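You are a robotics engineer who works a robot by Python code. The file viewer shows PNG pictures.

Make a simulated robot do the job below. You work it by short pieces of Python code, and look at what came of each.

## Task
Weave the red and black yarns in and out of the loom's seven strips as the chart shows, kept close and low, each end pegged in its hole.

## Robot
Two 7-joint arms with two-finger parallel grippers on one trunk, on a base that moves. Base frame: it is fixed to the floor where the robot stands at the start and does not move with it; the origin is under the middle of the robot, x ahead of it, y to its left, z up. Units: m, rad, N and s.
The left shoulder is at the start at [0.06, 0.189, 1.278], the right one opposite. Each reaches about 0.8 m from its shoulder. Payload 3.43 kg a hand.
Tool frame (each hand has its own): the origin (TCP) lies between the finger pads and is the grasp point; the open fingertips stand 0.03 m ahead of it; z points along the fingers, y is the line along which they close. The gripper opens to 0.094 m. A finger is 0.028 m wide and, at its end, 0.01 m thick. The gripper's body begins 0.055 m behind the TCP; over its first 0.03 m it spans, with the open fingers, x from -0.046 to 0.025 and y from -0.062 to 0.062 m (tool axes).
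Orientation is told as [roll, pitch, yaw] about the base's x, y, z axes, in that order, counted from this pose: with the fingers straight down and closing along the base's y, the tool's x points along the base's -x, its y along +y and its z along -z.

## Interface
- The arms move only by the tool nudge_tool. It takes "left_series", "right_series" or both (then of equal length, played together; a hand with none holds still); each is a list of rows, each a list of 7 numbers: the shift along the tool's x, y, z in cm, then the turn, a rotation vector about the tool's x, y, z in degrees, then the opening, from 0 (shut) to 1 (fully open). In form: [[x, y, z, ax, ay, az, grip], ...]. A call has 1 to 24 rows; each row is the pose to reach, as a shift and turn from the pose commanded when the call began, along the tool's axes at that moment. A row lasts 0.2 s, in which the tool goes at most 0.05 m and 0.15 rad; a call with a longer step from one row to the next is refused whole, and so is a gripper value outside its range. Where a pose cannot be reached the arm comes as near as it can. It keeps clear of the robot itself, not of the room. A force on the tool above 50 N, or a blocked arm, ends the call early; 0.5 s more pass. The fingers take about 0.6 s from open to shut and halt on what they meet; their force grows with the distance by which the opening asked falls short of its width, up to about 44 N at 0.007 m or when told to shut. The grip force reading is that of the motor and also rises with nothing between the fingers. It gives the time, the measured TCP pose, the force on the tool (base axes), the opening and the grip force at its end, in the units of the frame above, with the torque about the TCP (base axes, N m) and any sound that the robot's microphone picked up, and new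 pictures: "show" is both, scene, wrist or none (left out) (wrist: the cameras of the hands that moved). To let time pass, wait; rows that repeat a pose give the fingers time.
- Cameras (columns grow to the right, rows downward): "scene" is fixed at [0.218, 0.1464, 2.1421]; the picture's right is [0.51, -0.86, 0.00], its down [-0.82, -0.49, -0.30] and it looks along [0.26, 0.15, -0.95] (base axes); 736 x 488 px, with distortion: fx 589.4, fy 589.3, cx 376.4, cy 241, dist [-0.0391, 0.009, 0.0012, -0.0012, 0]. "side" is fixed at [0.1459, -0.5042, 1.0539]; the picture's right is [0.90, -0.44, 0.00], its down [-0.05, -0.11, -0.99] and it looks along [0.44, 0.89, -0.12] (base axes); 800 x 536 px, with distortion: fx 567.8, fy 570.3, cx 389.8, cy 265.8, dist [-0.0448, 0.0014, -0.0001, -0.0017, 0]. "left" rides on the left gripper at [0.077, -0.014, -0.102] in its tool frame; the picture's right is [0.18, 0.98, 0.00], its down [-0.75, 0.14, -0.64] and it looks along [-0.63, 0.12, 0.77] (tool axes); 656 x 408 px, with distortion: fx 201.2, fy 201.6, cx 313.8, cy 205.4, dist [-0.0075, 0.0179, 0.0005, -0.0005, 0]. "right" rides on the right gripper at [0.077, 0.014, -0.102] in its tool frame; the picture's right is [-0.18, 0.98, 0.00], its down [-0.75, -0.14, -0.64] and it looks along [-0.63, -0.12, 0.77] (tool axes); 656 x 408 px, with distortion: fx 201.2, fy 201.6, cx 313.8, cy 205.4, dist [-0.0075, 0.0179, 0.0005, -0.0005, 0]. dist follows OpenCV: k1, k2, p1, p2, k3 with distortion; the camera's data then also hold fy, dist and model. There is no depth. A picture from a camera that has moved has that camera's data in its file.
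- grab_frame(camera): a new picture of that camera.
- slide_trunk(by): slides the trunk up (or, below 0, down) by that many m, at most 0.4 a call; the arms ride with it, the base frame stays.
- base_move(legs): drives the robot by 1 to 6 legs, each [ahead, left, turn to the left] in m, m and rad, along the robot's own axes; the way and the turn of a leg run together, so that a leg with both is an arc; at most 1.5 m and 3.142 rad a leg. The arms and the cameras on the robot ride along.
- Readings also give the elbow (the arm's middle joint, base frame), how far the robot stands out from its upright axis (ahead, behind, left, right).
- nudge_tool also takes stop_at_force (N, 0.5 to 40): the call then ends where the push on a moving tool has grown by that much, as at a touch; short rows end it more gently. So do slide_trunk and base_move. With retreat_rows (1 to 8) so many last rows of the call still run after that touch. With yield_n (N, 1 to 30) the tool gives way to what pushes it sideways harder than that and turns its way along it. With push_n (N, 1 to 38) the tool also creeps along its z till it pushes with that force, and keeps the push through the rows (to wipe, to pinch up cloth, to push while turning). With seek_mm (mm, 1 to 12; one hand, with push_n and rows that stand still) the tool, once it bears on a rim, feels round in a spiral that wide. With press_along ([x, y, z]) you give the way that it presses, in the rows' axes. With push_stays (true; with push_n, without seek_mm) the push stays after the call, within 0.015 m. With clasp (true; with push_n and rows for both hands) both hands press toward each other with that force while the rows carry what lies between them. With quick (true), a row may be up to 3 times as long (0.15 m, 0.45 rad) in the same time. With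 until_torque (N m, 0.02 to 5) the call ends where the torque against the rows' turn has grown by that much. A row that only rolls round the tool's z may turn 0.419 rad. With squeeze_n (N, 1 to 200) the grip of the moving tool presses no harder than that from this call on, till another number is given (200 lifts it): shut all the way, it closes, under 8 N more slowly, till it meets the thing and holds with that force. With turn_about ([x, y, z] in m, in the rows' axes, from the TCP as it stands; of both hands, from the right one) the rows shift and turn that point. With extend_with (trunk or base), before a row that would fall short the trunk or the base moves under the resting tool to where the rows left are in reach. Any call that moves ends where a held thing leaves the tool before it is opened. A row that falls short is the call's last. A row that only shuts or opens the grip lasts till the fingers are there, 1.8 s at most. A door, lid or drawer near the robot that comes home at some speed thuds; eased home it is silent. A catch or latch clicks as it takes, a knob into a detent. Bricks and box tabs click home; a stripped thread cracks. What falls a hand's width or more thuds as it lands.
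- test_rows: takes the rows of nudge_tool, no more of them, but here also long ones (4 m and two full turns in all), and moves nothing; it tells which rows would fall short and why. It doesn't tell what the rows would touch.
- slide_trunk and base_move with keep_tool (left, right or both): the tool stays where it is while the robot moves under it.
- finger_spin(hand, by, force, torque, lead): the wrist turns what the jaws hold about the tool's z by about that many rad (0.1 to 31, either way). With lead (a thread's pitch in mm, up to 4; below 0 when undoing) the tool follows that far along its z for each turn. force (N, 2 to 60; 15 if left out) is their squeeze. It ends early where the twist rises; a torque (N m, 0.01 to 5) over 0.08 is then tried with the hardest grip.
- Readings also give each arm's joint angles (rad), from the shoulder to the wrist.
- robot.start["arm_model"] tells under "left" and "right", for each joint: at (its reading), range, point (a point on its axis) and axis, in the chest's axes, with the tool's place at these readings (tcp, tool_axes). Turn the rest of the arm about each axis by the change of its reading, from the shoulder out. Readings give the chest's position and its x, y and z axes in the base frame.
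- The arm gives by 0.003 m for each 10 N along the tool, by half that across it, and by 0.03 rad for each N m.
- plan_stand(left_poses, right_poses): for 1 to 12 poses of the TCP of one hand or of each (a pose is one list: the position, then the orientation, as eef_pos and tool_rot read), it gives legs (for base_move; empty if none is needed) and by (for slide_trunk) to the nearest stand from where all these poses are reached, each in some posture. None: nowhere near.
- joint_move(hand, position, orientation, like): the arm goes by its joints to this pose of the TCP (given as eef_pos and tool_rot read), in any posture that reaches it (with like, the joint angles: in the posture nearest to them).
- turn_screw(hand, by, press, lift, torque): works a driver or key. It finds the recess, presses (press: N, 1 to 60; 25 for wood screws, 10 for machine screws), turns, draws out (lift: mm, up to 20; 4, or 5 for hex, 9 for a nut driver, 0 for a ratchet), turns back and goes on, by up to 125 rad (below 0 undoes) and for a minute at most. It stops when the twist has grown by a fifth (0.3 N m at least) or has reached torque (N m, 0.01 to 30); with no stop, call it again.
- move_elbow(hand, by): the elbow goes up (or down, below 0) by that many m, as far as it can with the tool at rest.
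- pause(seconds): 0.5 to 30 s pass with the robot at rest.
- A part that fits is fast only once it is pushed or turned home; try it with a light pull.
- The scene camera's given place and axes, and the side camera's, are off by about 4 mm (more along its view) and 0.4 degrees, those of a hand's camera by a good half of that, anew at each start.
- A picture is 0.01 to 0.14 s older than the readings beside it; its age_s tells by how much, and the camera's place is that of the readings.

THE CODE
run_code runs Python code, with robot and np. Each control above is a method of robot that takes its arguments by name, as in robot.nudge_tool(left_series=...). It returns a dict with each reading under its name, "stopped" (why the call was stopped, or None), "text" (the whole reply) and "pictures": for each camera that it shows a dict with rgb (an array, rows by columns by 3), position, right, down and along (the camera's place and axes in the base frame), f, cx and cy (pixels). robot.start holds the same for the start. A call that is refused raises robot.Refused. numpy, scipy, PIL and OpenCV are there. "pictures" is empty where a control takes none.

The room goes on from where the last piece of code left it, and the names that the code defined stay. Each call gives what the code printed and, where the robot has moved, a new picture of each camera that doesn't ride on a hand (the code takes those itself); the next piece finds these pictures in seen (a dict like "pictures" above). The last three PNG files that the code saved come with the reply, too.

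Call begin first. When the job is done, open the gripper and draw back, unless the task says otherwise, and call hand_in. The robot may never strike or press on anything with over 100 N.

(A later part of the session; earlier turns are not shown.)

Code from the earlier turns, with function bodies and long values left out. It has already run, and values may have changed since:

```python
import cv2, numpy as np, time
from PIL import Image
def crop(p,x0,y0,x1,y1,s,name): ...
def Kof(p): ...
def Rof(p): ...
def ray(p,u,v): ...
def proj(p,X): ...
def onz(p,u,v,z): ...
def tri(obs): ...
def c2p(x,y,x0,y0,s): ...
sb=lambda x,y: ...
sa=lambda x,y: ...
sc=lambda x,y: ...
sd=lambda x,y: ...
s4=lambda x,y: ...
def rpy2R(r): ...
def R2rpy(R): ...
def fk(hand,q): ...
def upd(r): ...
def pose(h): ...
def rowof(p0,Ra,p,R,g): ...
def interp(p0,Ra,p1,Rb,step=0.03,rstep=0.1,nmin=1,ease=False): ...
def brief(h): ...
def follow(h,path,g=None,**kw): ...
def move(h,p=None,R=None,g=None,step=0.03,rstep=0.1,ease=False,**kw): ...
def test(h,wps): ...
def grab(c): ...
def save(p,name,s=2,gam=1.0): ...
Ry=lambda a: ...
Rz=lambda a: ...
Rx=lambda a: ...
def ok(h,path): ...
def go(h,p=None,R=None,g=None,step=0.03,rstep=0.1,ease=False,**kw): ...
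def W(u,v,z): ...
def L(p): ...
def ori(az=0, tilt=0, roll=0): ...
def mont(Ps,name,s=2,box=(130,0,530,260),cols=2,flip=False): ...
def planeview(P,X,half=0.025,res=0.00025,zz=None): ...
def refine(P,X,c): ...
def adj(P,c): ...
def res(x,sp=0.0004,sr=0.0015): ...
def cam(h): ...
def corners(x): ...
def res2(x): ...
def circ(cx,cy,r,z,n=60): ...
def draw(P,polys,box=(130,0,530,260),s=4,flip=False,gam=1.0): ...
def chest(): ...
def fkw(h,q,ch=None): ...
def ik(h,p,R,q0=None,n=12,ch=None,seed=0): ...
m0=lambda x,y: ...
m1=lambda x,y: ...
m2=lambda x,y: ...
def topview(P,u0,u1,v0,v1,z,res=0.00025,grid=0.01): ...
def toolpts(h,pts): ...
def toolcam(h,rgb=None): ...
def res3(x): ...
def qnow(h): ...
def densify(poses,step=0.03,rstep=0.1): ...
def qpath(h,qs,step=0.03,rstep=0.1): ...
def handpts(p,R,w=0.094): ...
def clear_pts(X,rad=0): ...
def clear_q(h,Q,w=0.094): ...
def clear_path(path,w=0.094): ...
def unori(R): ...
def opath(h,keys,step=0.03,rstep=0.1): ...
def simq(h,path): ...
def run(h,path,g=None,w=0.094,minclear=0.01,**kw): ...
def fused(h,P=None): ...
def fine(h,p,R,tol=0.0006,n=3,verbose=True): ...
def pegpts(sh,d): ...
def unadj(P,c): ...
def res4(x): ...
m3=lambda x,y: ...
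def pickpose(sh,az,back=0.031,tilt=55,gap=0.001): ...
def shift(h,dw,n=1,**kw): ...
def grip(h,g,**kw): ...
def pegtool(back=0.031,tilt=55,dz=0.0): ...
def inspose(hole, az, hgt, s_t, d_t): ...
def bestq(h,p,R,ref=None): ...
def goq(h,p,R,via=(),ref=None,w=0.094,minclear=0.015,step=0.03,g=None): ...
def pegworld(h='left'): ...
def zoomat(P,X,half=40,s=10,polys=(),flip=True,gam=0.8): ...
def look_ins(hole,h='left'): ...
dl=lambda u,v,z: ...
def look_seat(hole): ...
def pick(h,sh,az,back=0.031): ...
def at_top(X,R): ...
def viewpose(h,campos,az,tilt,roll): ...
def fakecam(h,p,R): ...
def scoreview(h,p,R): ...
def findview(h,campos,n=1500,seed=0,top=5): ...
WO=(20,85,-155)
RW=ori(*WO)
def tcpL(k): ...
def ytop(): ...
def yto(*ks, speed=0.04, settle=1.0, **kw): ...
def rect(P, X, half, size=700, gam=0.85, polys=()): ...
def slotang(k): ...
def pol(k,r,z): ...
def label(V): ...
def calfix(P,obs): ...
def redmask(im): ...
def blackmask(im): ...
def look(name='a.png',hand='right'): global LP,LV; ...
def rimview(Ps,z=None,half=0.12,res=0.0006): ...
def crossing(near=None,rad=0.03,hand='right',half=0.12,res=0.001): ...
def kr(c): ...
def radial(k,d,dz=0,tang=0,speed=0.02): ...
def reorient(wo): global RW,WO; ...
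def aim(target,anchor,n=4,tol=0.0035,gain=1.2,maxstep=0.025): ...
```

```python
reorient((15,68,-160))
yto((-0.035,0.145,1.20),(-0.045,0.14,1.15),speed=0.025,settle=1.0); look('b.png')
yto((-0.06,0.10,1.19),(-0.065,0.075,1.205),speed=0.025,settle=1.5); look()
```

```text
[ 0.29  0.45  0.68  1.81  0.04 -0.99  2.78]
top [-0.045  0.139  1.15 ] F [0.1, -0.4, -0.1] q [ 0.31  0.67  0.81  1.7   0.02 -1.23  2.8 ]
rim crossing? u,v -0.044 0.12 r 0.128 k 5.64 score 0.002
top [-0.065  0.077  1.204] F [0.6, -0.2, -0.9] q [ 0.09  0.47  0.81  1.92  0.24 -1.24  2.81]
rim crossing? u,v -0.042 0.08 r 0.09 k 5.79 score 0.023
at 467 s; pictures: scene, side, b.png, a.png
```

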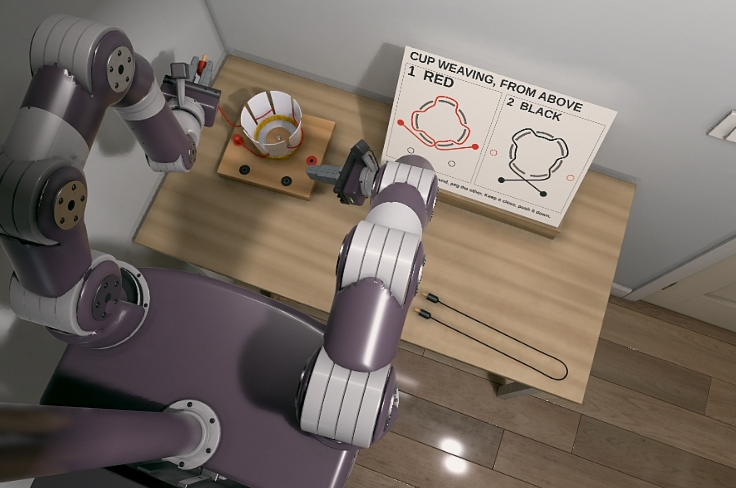

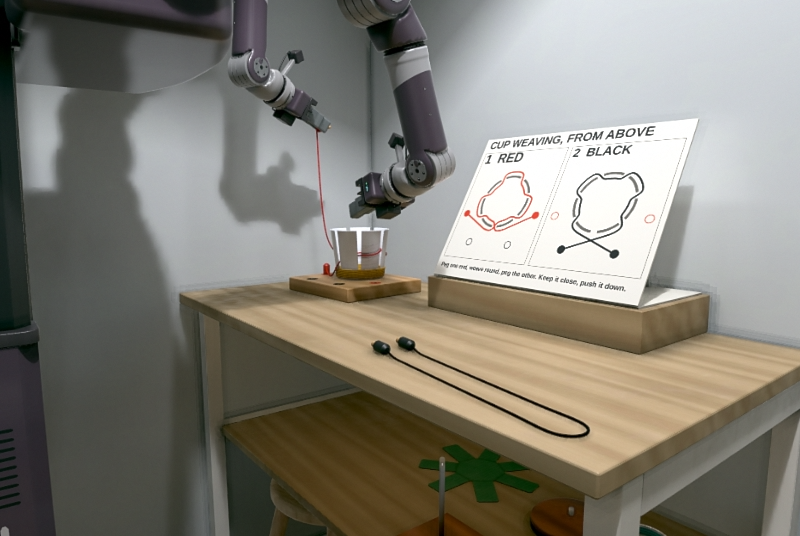

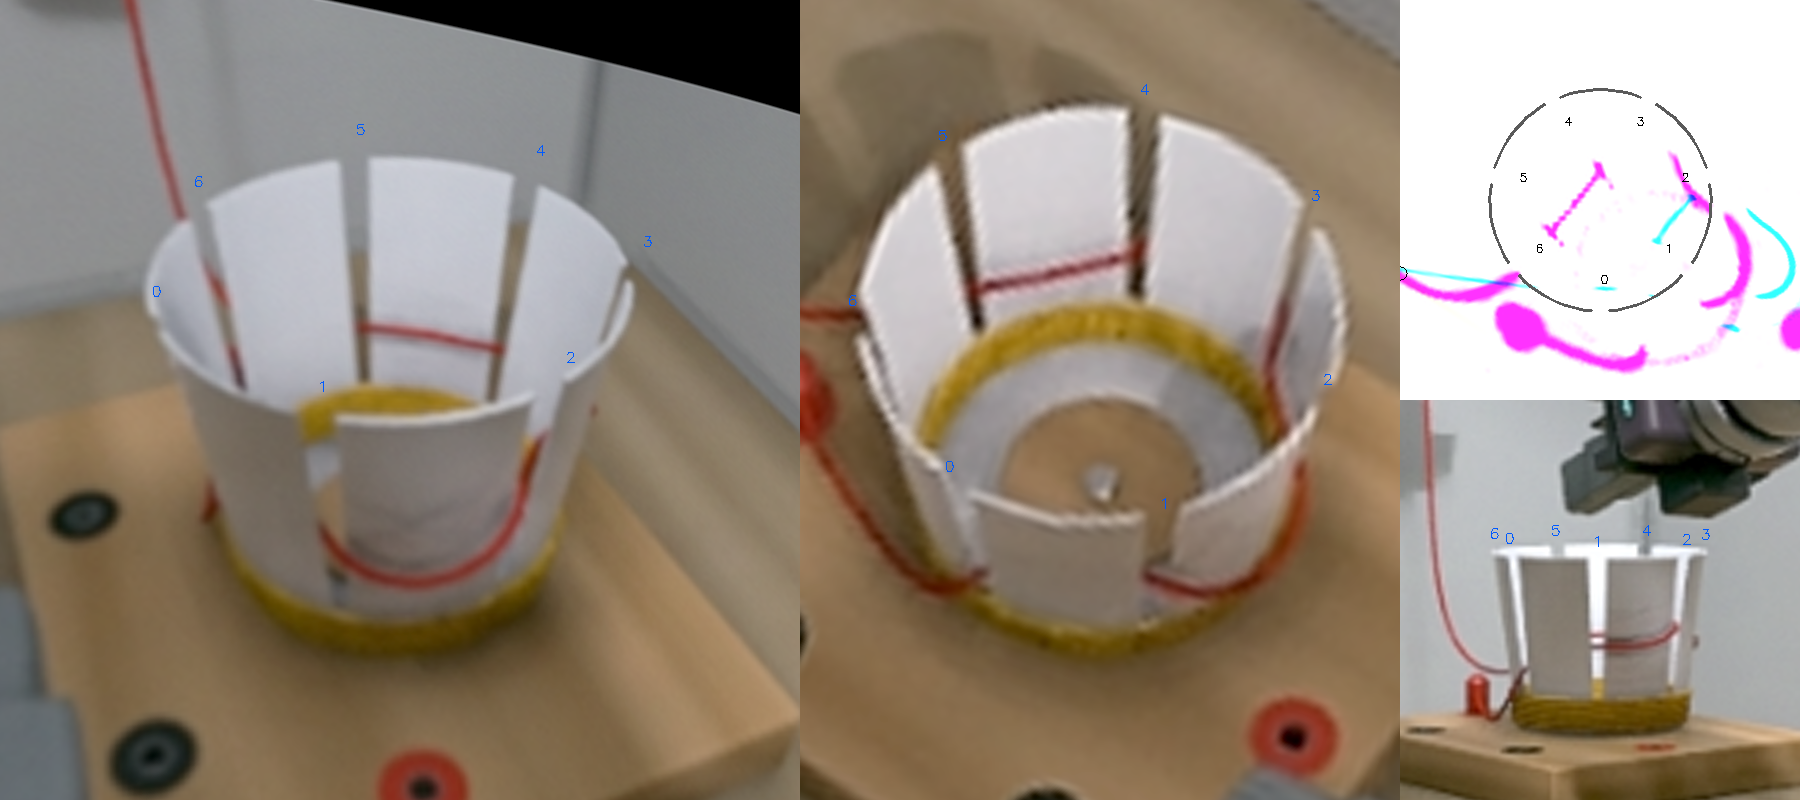

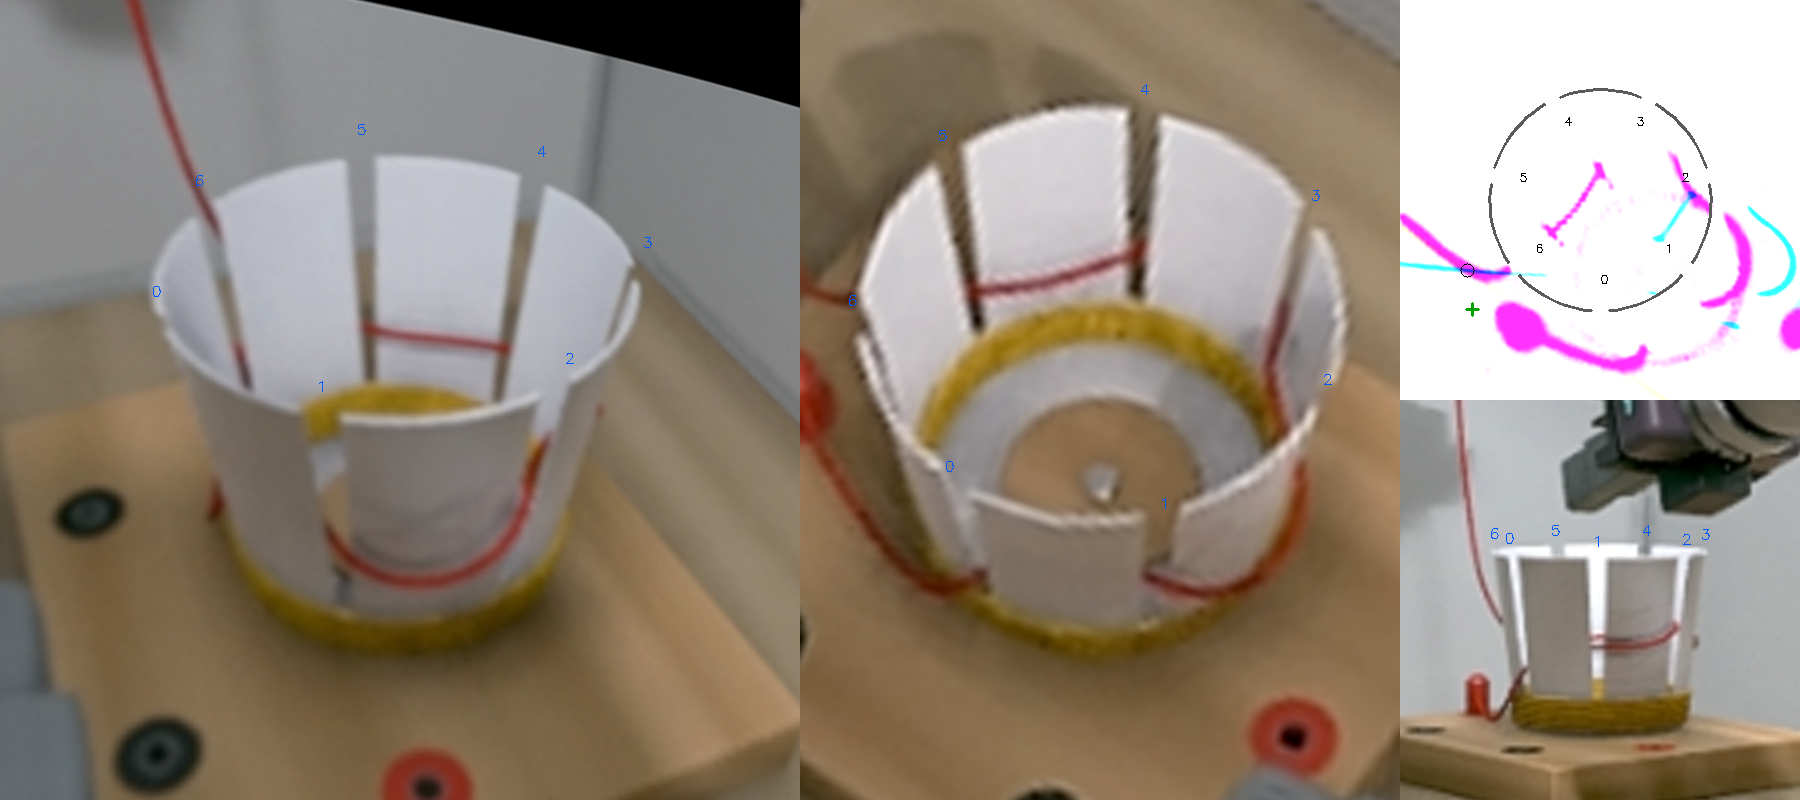

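```python
aim(pol(6,0.074,0),pol(5,0.056,0),n=3); look('b.png'); radial(6,-0.04,dz=0.002,tang=-0.005); look()
```

```text
cross [-0.042  0.08 ] (5.79, 0.09) score 0.0332 err [-0.004 -0.022]
top [-0.072  0.049  1.207] F [0.4, 0.5, 0.3] q [-0.01  0.45  0.82  1.93  0.32 -1.25  2.82]
  cross [-0.044  0.06 ] (5.95, 0.074) score 0.0944 err [-0.002 -0.002]
rim crossing? u,v -0.043 0.062 r 0.075 k 5.93 score 0.085
top [-0.042  0.02   1.208] F [0.1, 0.4, -0.6] q [-0.11  0.5   0.76  1.85  0.44 -1.16  2.78]
rim crossing? u,v -0.037 0.057 r 0.068 k 5.89 score 0.061
at 473 s; pictures: scene, side, b.png, a.png
```

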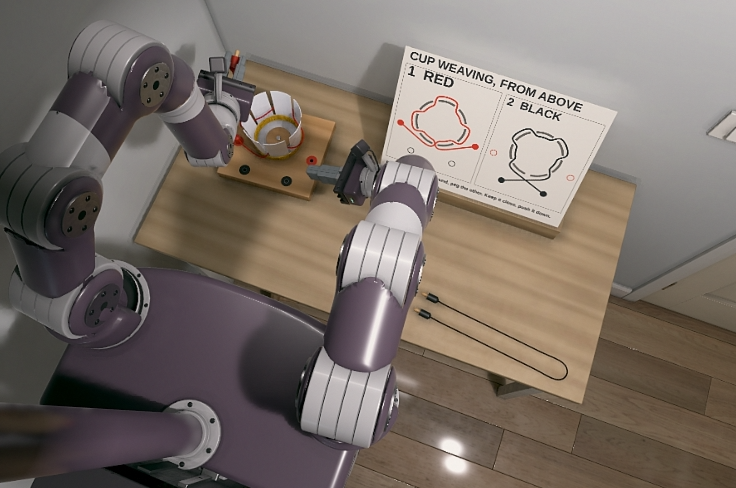

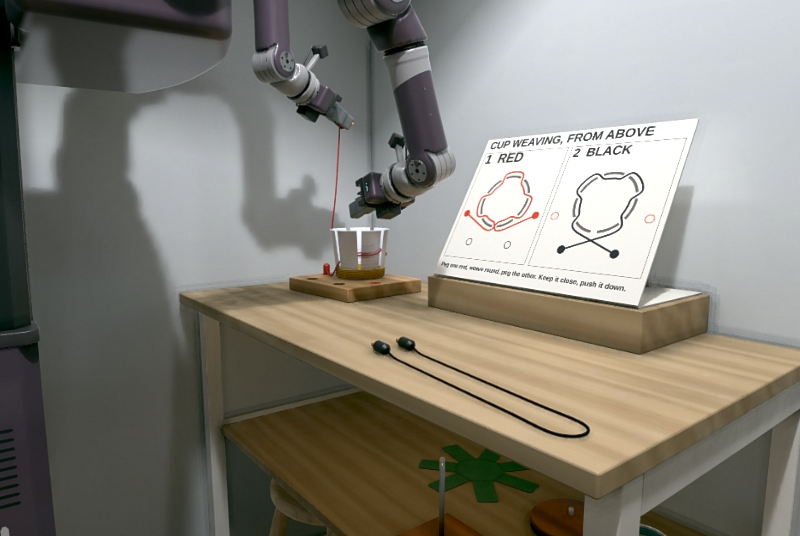

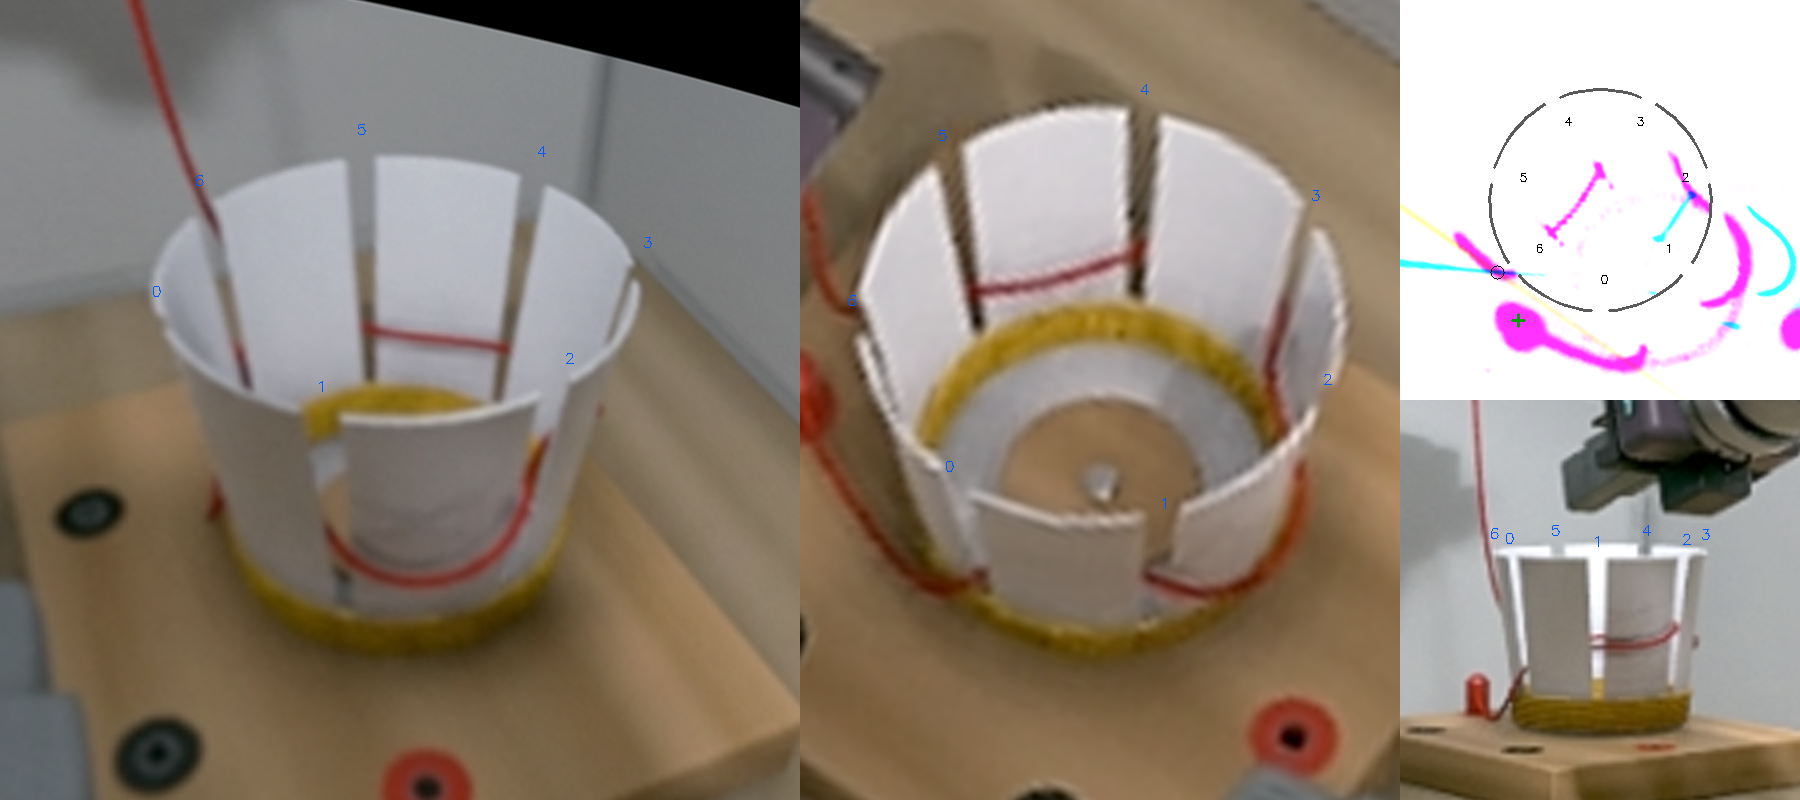

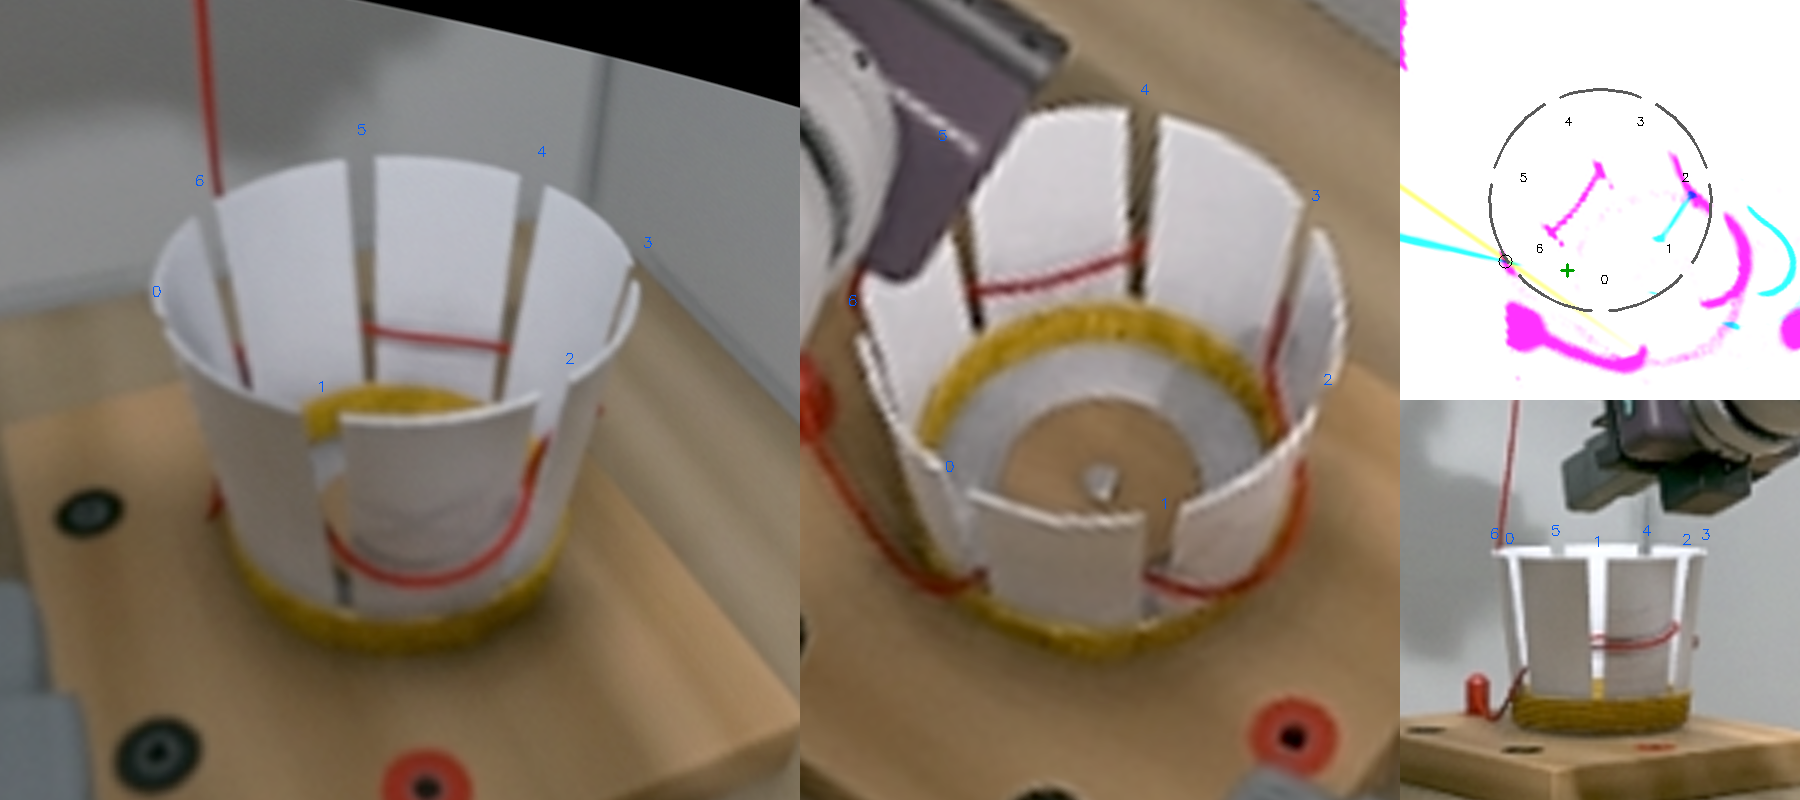

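```python
yto((-0.055,0.02,1.198),(-0.04,0.005,1.195),speed=0.015,settle=1.5); look()
```

```text
top [-0.038  0.005  1.195] F [0.9, 0.3, 0.1] q [-0.16  0.55  0.76  1.8   0.49 -1.16  2.78]
rim crossing? u,v 0.003 -0.055 r 0.055 k 1.81 score 0.001
at 478 s; pictures: scene, side, a.png
```

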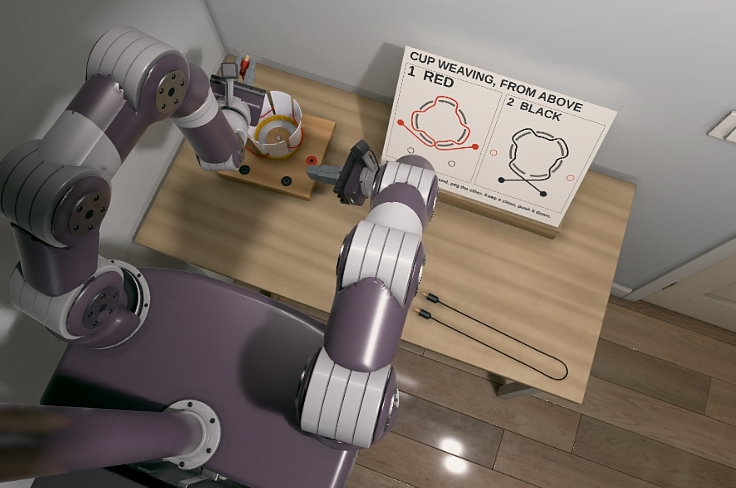

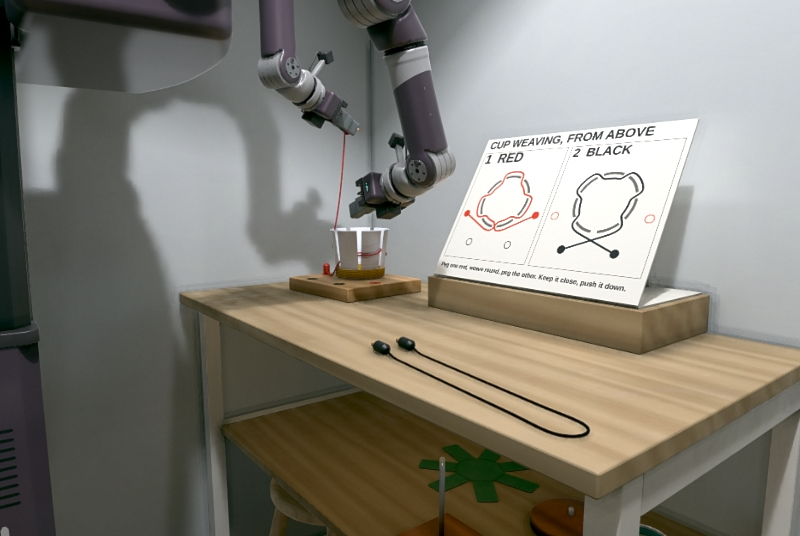

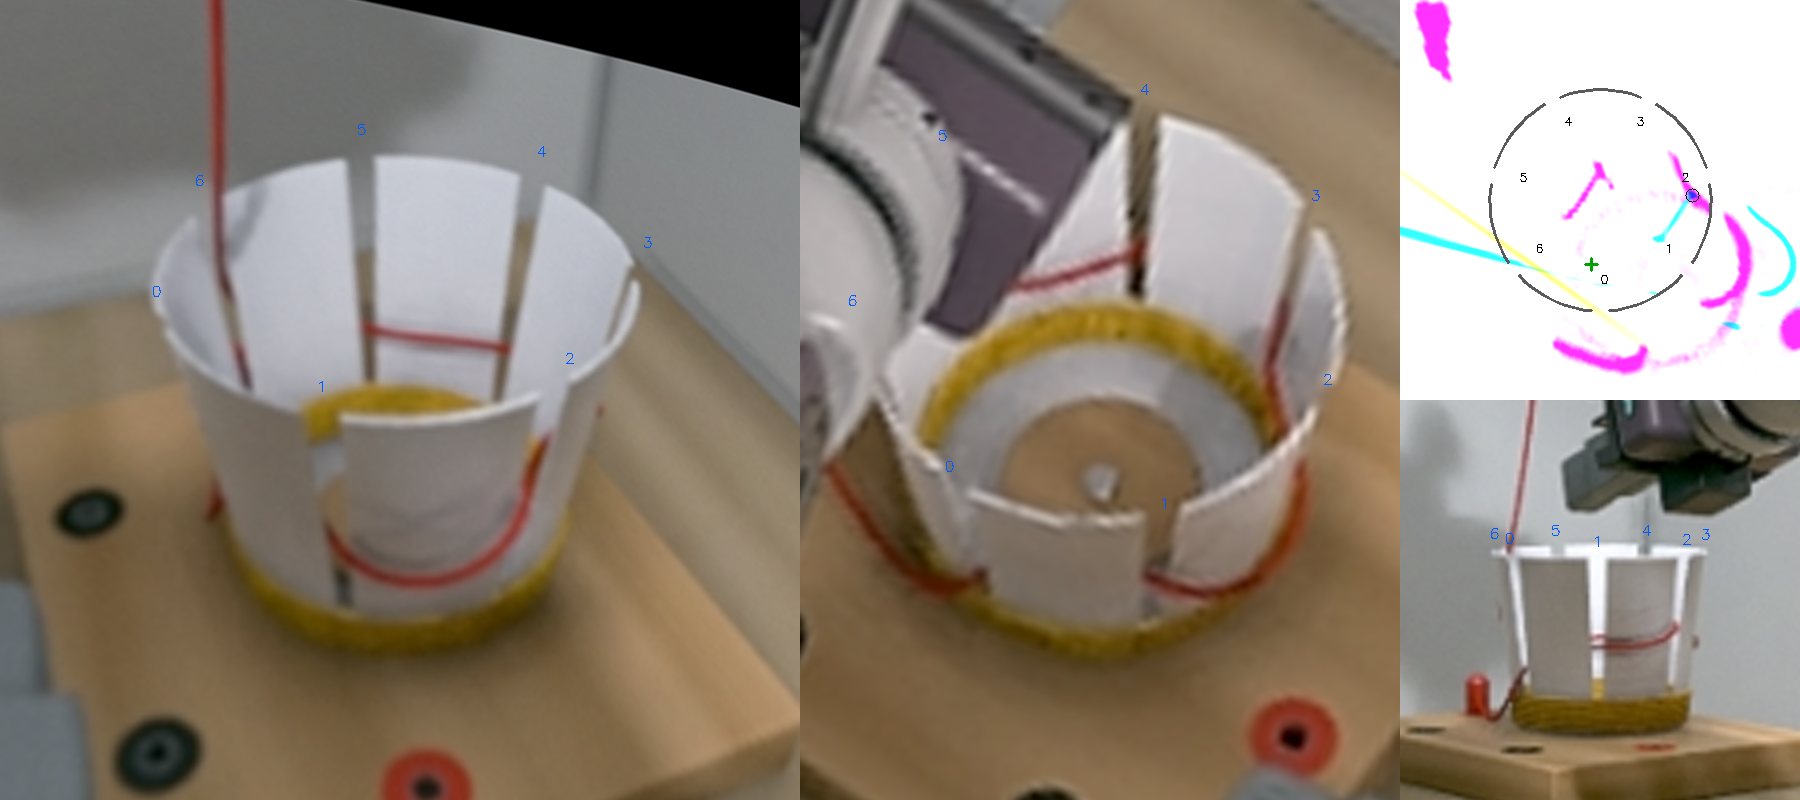

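```python
p,R=pose('right'); go('right',p+dl(0.0,-0.03,0.0),R,step=0.015)
reorient((-8,68,-158))
yto((-0.025,-0.03,1.17),(-0.015,-0.06,1.13),(-0.018,-0.05,1.095),speed=0.025,settle=1.0); look('b.png')
yto((-0.04,-0.025,1.135),(-0.06,-0.01,1.155),speed=0.025,settle=1.5); look()
```

```text
[ 0.11  0.52  0.8   1.83 -0.18 -1.2   2.75]
top [-0.018 -0.051  1.097] F [-0.1, 0.5, -0.7] q [-0.08  0.89  0.81  1.5   0.01 -1.25  2.75]
rim crossing? u,v -0.001 -0.062 r 0.062 k 1.73 score 0.001
top [-0.06  -0.009  1.156] F [0.0, 0.1, 0.3] q [ 0.06  0.62  0.88  1.78 -0.12 -1.31  2.74]
rim crossing? u,v -0.002 -0.062 r 0.062 k 1.72 score 0.001
at 496 s; pictures: scene, side, b.png, a.png
```

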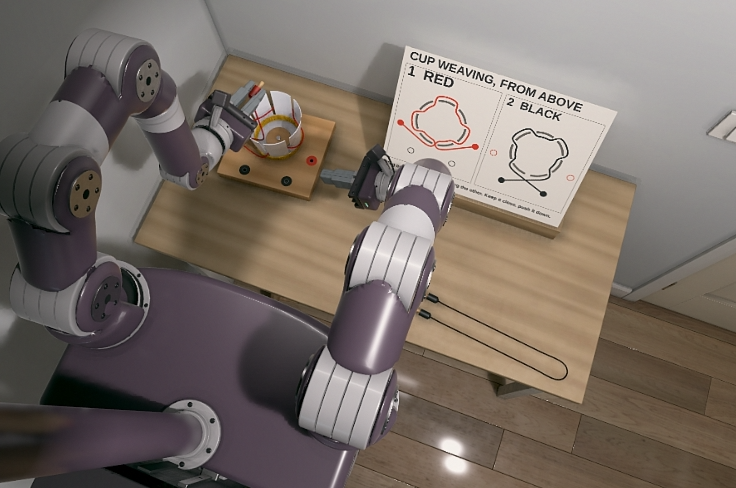

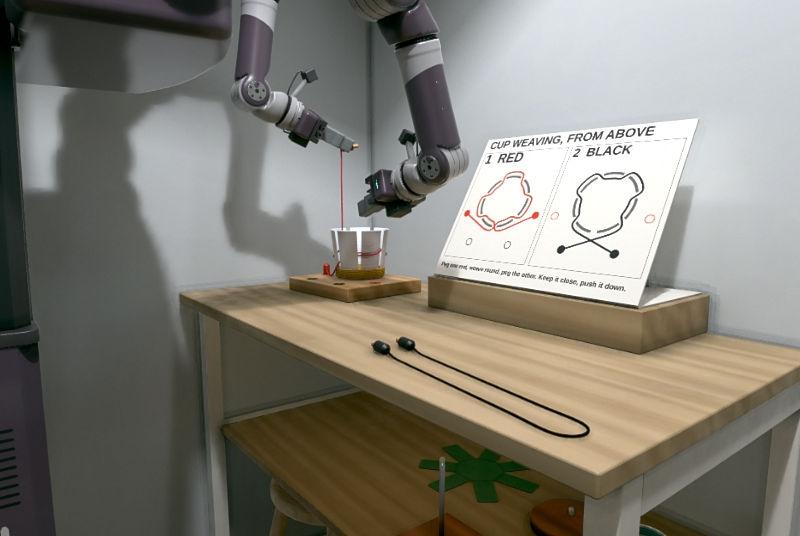

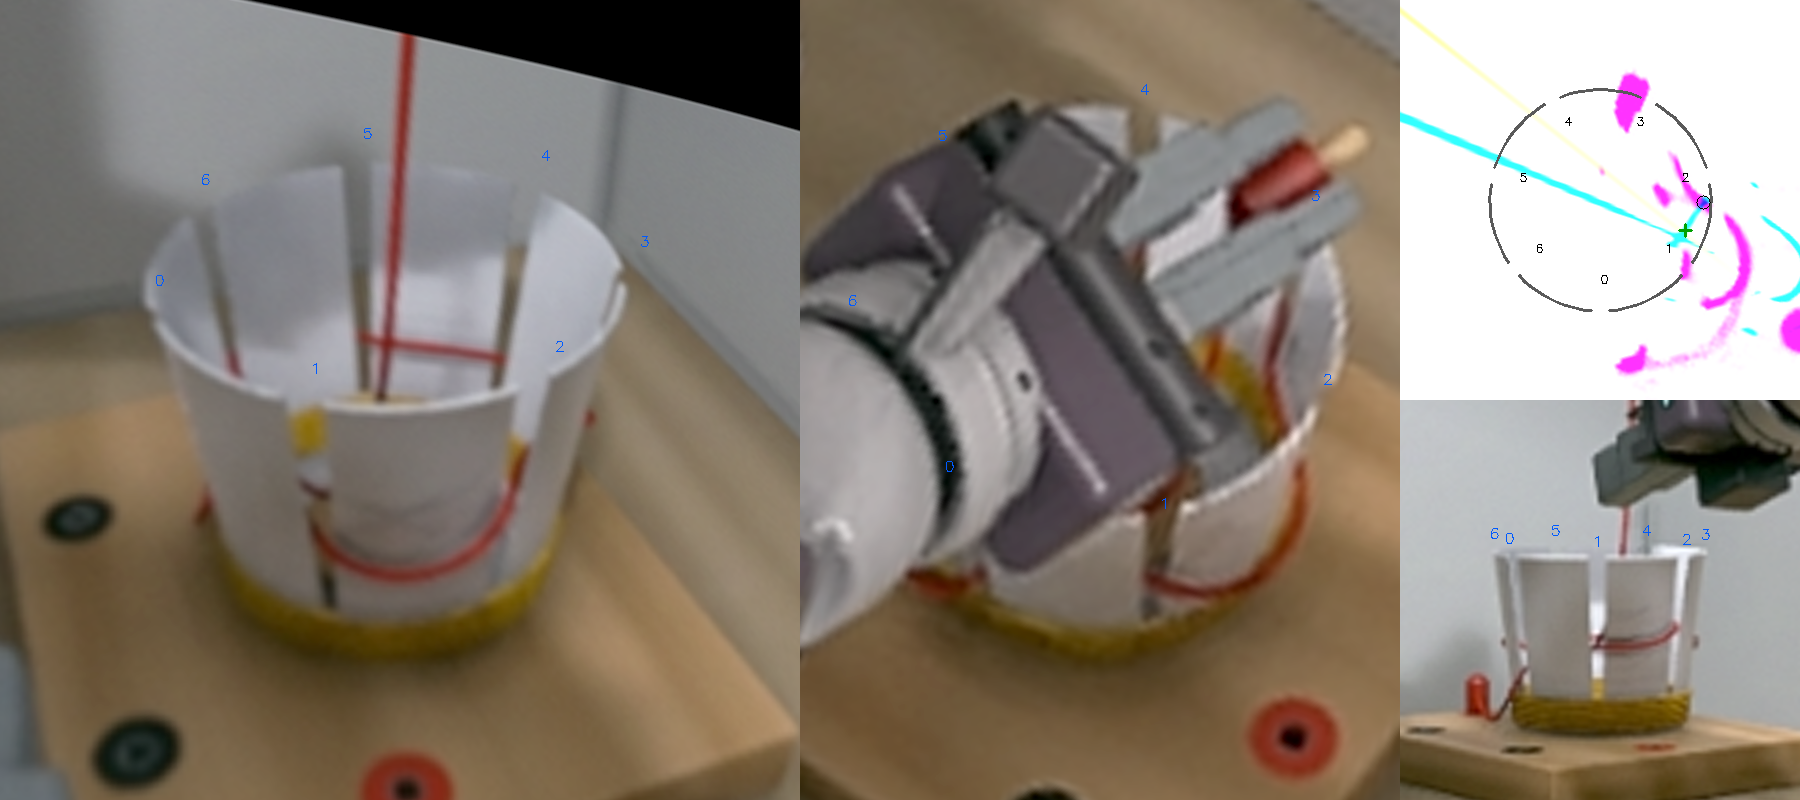

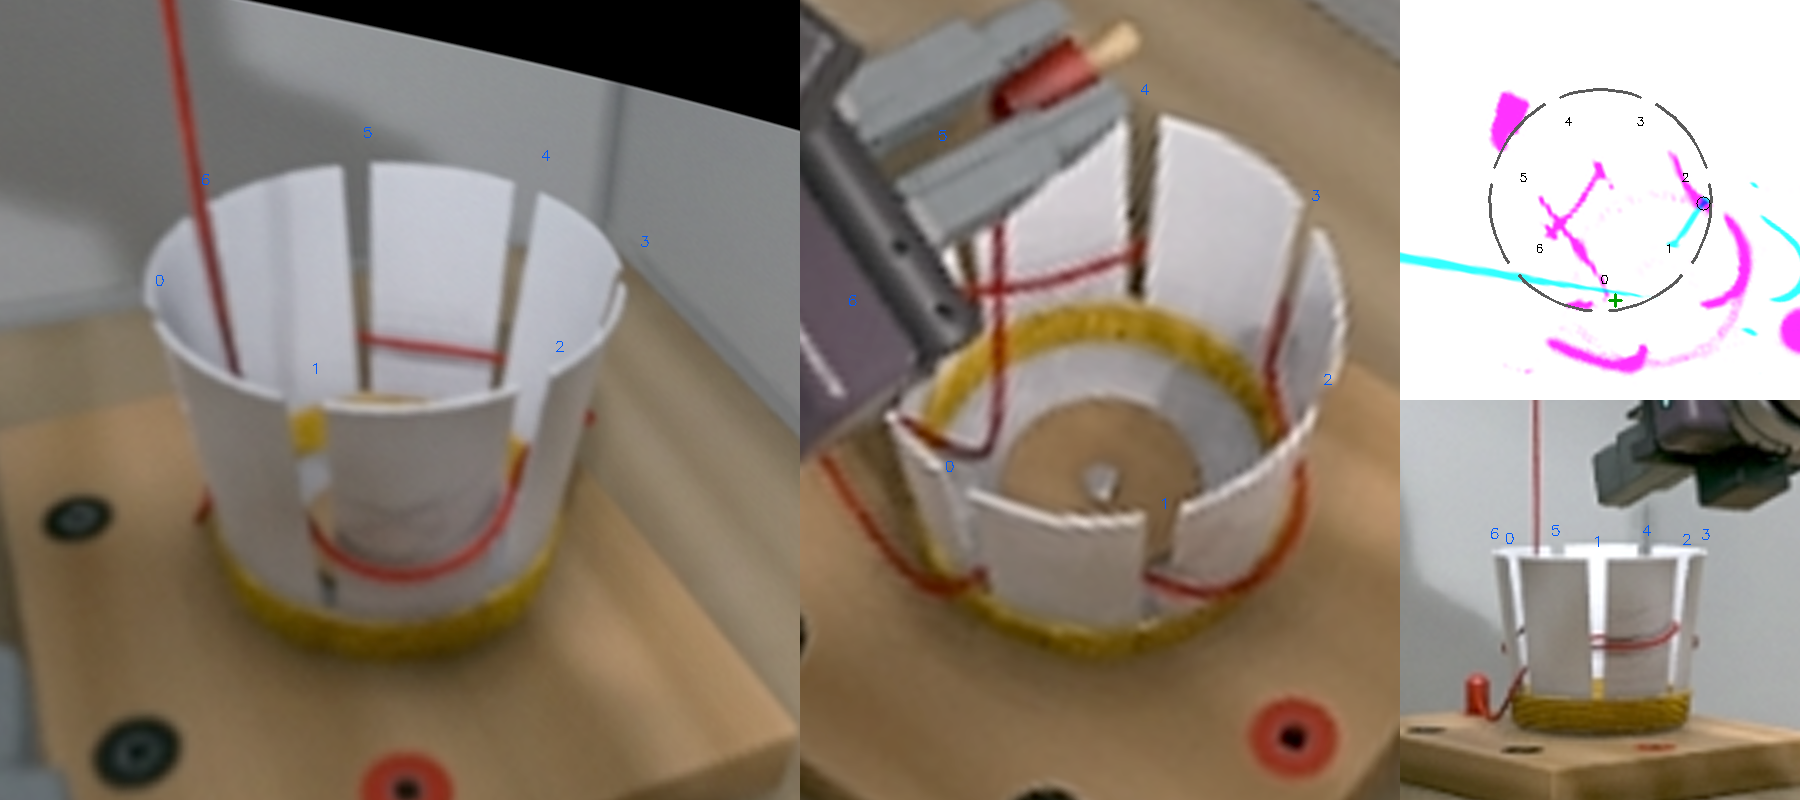

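```python
yto((-0.075,-0.008,1.153),(-0.10,-0.012,1.145),speed=0.015,settle=1.5); look()
```

```text
top [-0.101 -0.01   1.144] F [-0.2, 0.3, 0.5] q [ 0.05  0.62  0.97  1.82 -0.11 -1.46  2.72]
rim crossing? u,v -0.075 -0.006 r 0.075 k 0.09 score 0.008
at 501 s; pictures: scene, side, a.png
```

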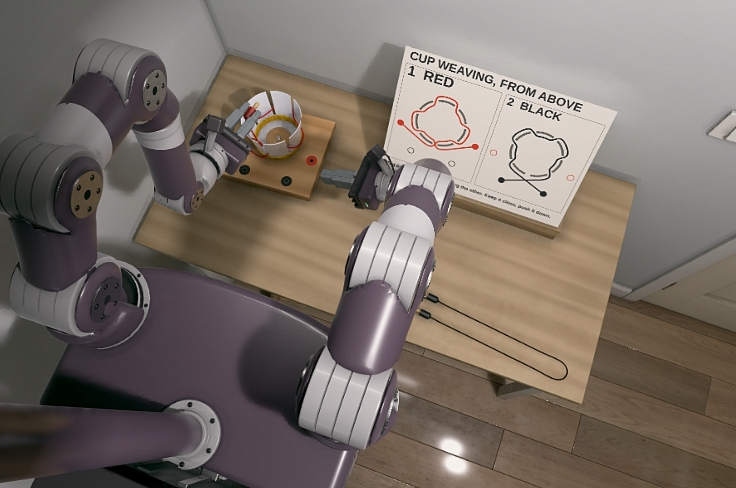

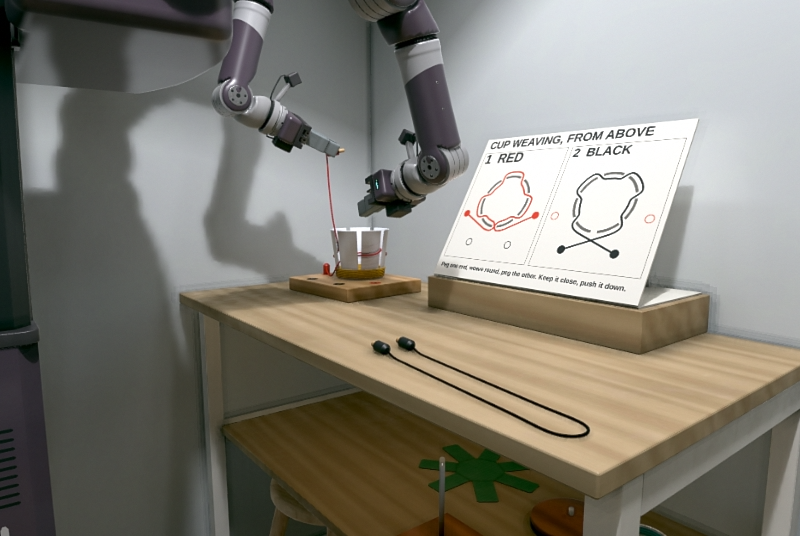

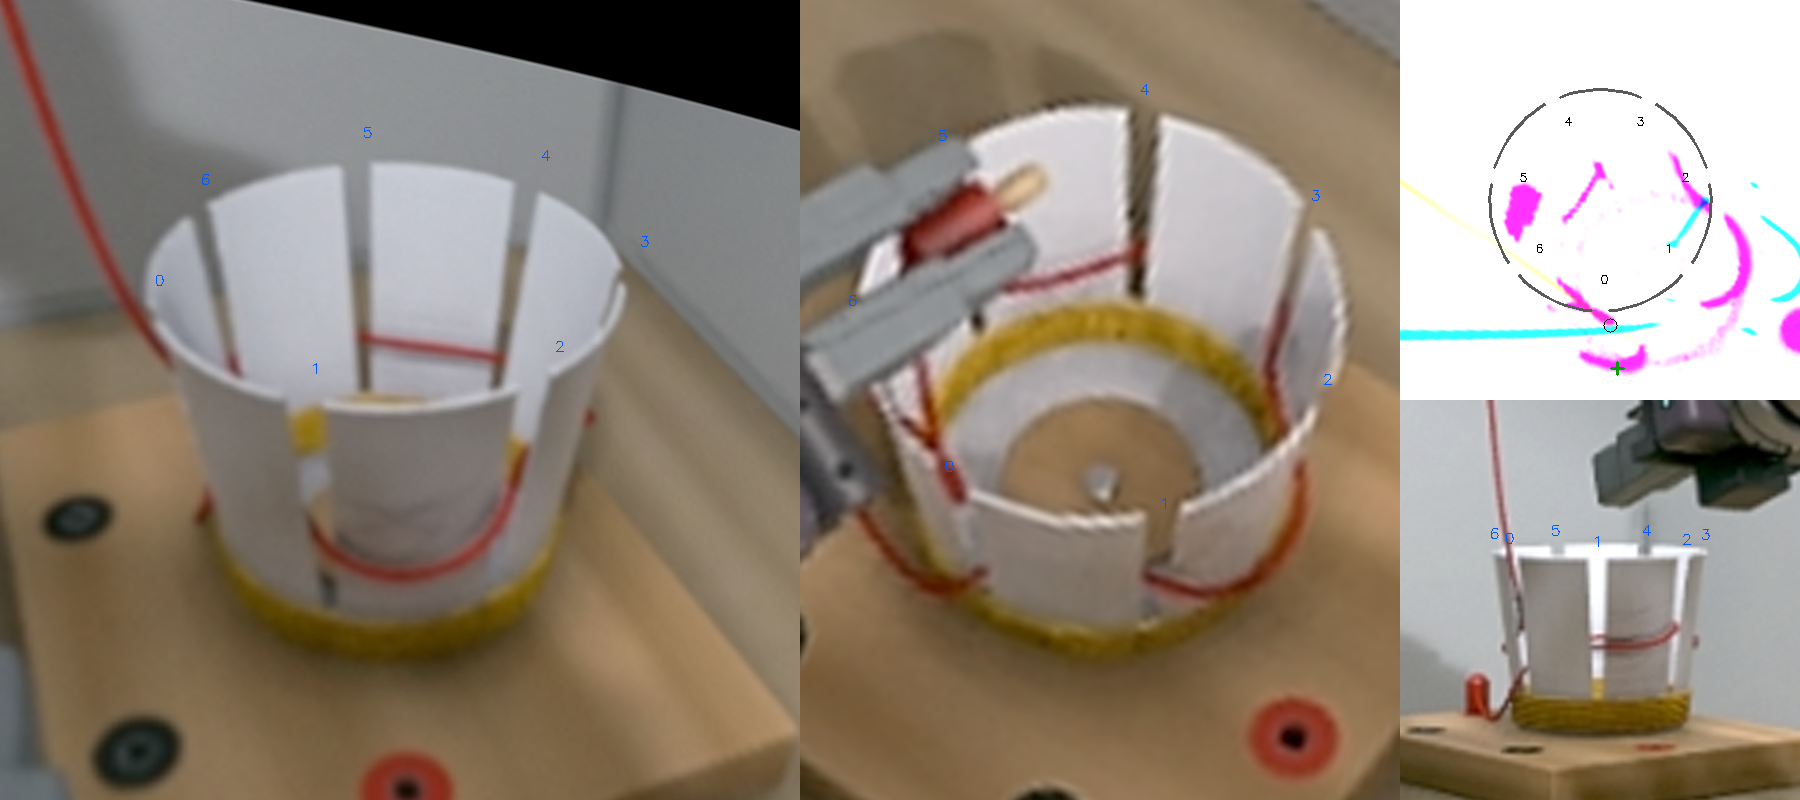

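```python
p,R=pose('right'); go('right',p+dl(-0.03,-0.10,0.08),R)
goq('right',W(-0.14,-0.54,1.22),ori(0,45,0),via=[np.array([0.2,0.7,0.4,1.7,-1.4,-0.9,-0.9])],w=0.0); brief('right')
def ypath(keys,step=0.012,rstep=0.07):
    K=[np.array([*ytop(),*WO],float)]+[np.array(k,float) for k in keys]; P=[]
    for a,b in zip(K[:-1],K[1:]):
        n=int(max(np.linalg.norm((b-a)[:3])/0.002,np.abs((b-a)[3:]).max()/0.5))+2
        for t in np.linspace(0,1,n): k=a+(b-a)*t; R=ori(*k[3:]); P.append((at_top(W(*k[:3]),R),R))
    return densify(P,step,rstep)
def yrun(keys,step=0.012,rstep=0.07,dry=False,**kw):
    global WO,RW
    path=ypath(keys,step,rstep); Q=simq('left',path); c=clear_q('left',Q,0.015); print(len(path),len(Q),c); print(np.round(Q[::6]+Q[-1:],2))
    if dry or len(Q)<len(path): return
    run('left',path,w=0.015,**kw); WO=tuple(keys[-1][3:]); RW=ori(*WO); brief('left')
K=[(-0.135,-0.04,1.09,10,52,-150),(-0.15,-0.07,1.02,35,35,-120),(-0.15,-0.09,0.98,50,32,-40),(-0.14,-0.12,0.945,60,35,0)]
yrun(K,dry=True)
```

```text
q [ 0.54  0.51  0.4   2.06 -0.72 -0.66  0.15] {'wallL': 0.5, 'wallB': 0.178, 'table': 0.246, 'cup': 0.272, 'board': 0.279, 'chart': 0.143}
right t 513.1 pos [0.6505 0.1252 1.2184] rot [ 0.001 -0.786  0.246] F [-0.6, 0.3, 0.4] w 0.0 gf 20.3 q [0.546, 0.454, 0.504, 2.0, -0.744, -0.646, 0.175] stop None
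40 40 {'wallL': 0.177, 'wallB': 0.277, 'table': 0.074, 'cup': 0.079, 'board': 0.057, 'chart': 0.124}
[[-0.01  1.    0.4   2.18 -0.01 -1.58  2.73]
 [-0.35  1.    0.4   2.07  0.52 -1.15  2.77]
 [-0.46  1.07  0.4   1.77  1.   -0.68  2.27]
 [-0.5   1.13  0.4   1.65  1.2  -0.61  1.72]
 [-0.53  1.18  0.4   1.56  1.37 -0.58  1.19]
 [-0.55  1.23  0.4   1.48  1.53 -0.56  0.66]
 [-0.61  1.36  0.4   1.24  1.87 -0.62 -0.04]
 [-0.62  1.41  0.4   1.14  1.99 -0.67 -0.31]]
at 513 s; pictures: scene, side
```

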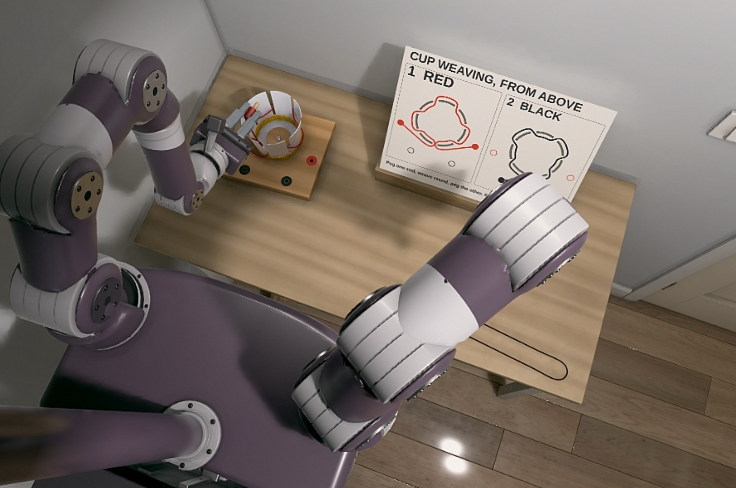

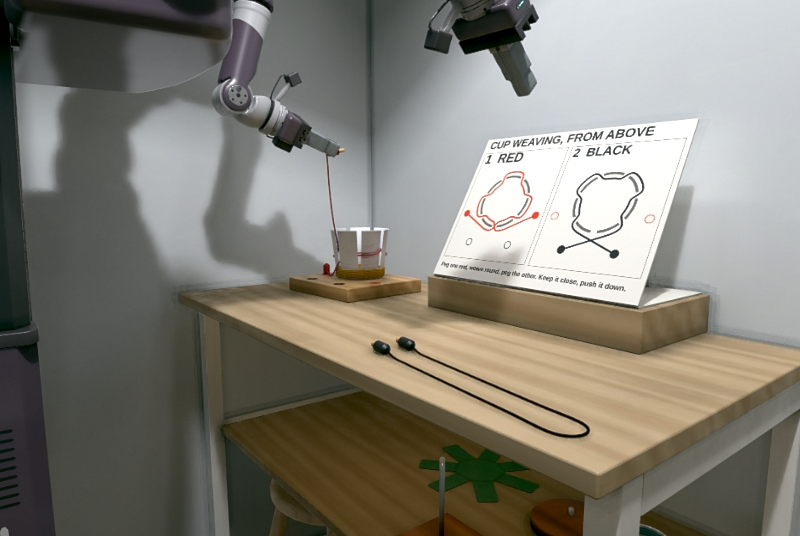

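```python
yrun(K); upd(robot.pause(seconds=1.0))
def look2(name='a.png',hand='left',half=0.125):
    global LV,LP
    LP=[cam(hand),cam('scene'),cam('side')]
    LV=[label(rect(LP[0],W(0,0,0.915),half,800)),label(rect(LP[1],W(0,0,0.92),0.115,800)),label(rect(LP[2],W(0,0,0.93),0.11,400))]
    Image.fromarray(np.hstack([LV[0]['rgb'],LV[1]['rgb'][:,100:700],np.vstack([LV[2]['rgb']*0,LV[2]['rgb']])])).save(name)
look2()
```

```text
40 40 {'wallL': 0.177, 'wallB': 0.277, 'table': 0.074, 'cup': 0.079, 'board': 0.057, 'chart': 0.124}
[[-0.01  1.    0.4   2.18 -0.01 -1.58  2.73]
 [-0.35  1.    0.4   2.07  0.52 -1.15  2.77]
 [-0.46  1.07  0.4   1.77  1.   -0.68  2.27]
 [-0.5   1.13  0.4   1.65  1.2  -0.61  1.72]
 [-0.53  1.18  0.4   1.56  1.37 -0.58  1.19]
 [-0.55  1.23  0.4   1.48  1.53 -0.56  0.66]
 [-0.61  1.36  0.4   1.24  1.87 -0.62 -0.04]
 [-0.62  1.41  0.4   1.14  1.99 -0.67 -0.31]]
left t 522.5 pos [0.542  0.5135 0.9474] rot [-0.004 -0.61   1.293] F [0.2, -0.4, -0.5] w 0.0143 gf 44.5 q [-0.628, 1.58, 0.016, 1.405, 1.918, -0.644, -0.225] stop None
at 524 s; pictures: scene, side, a.png
```

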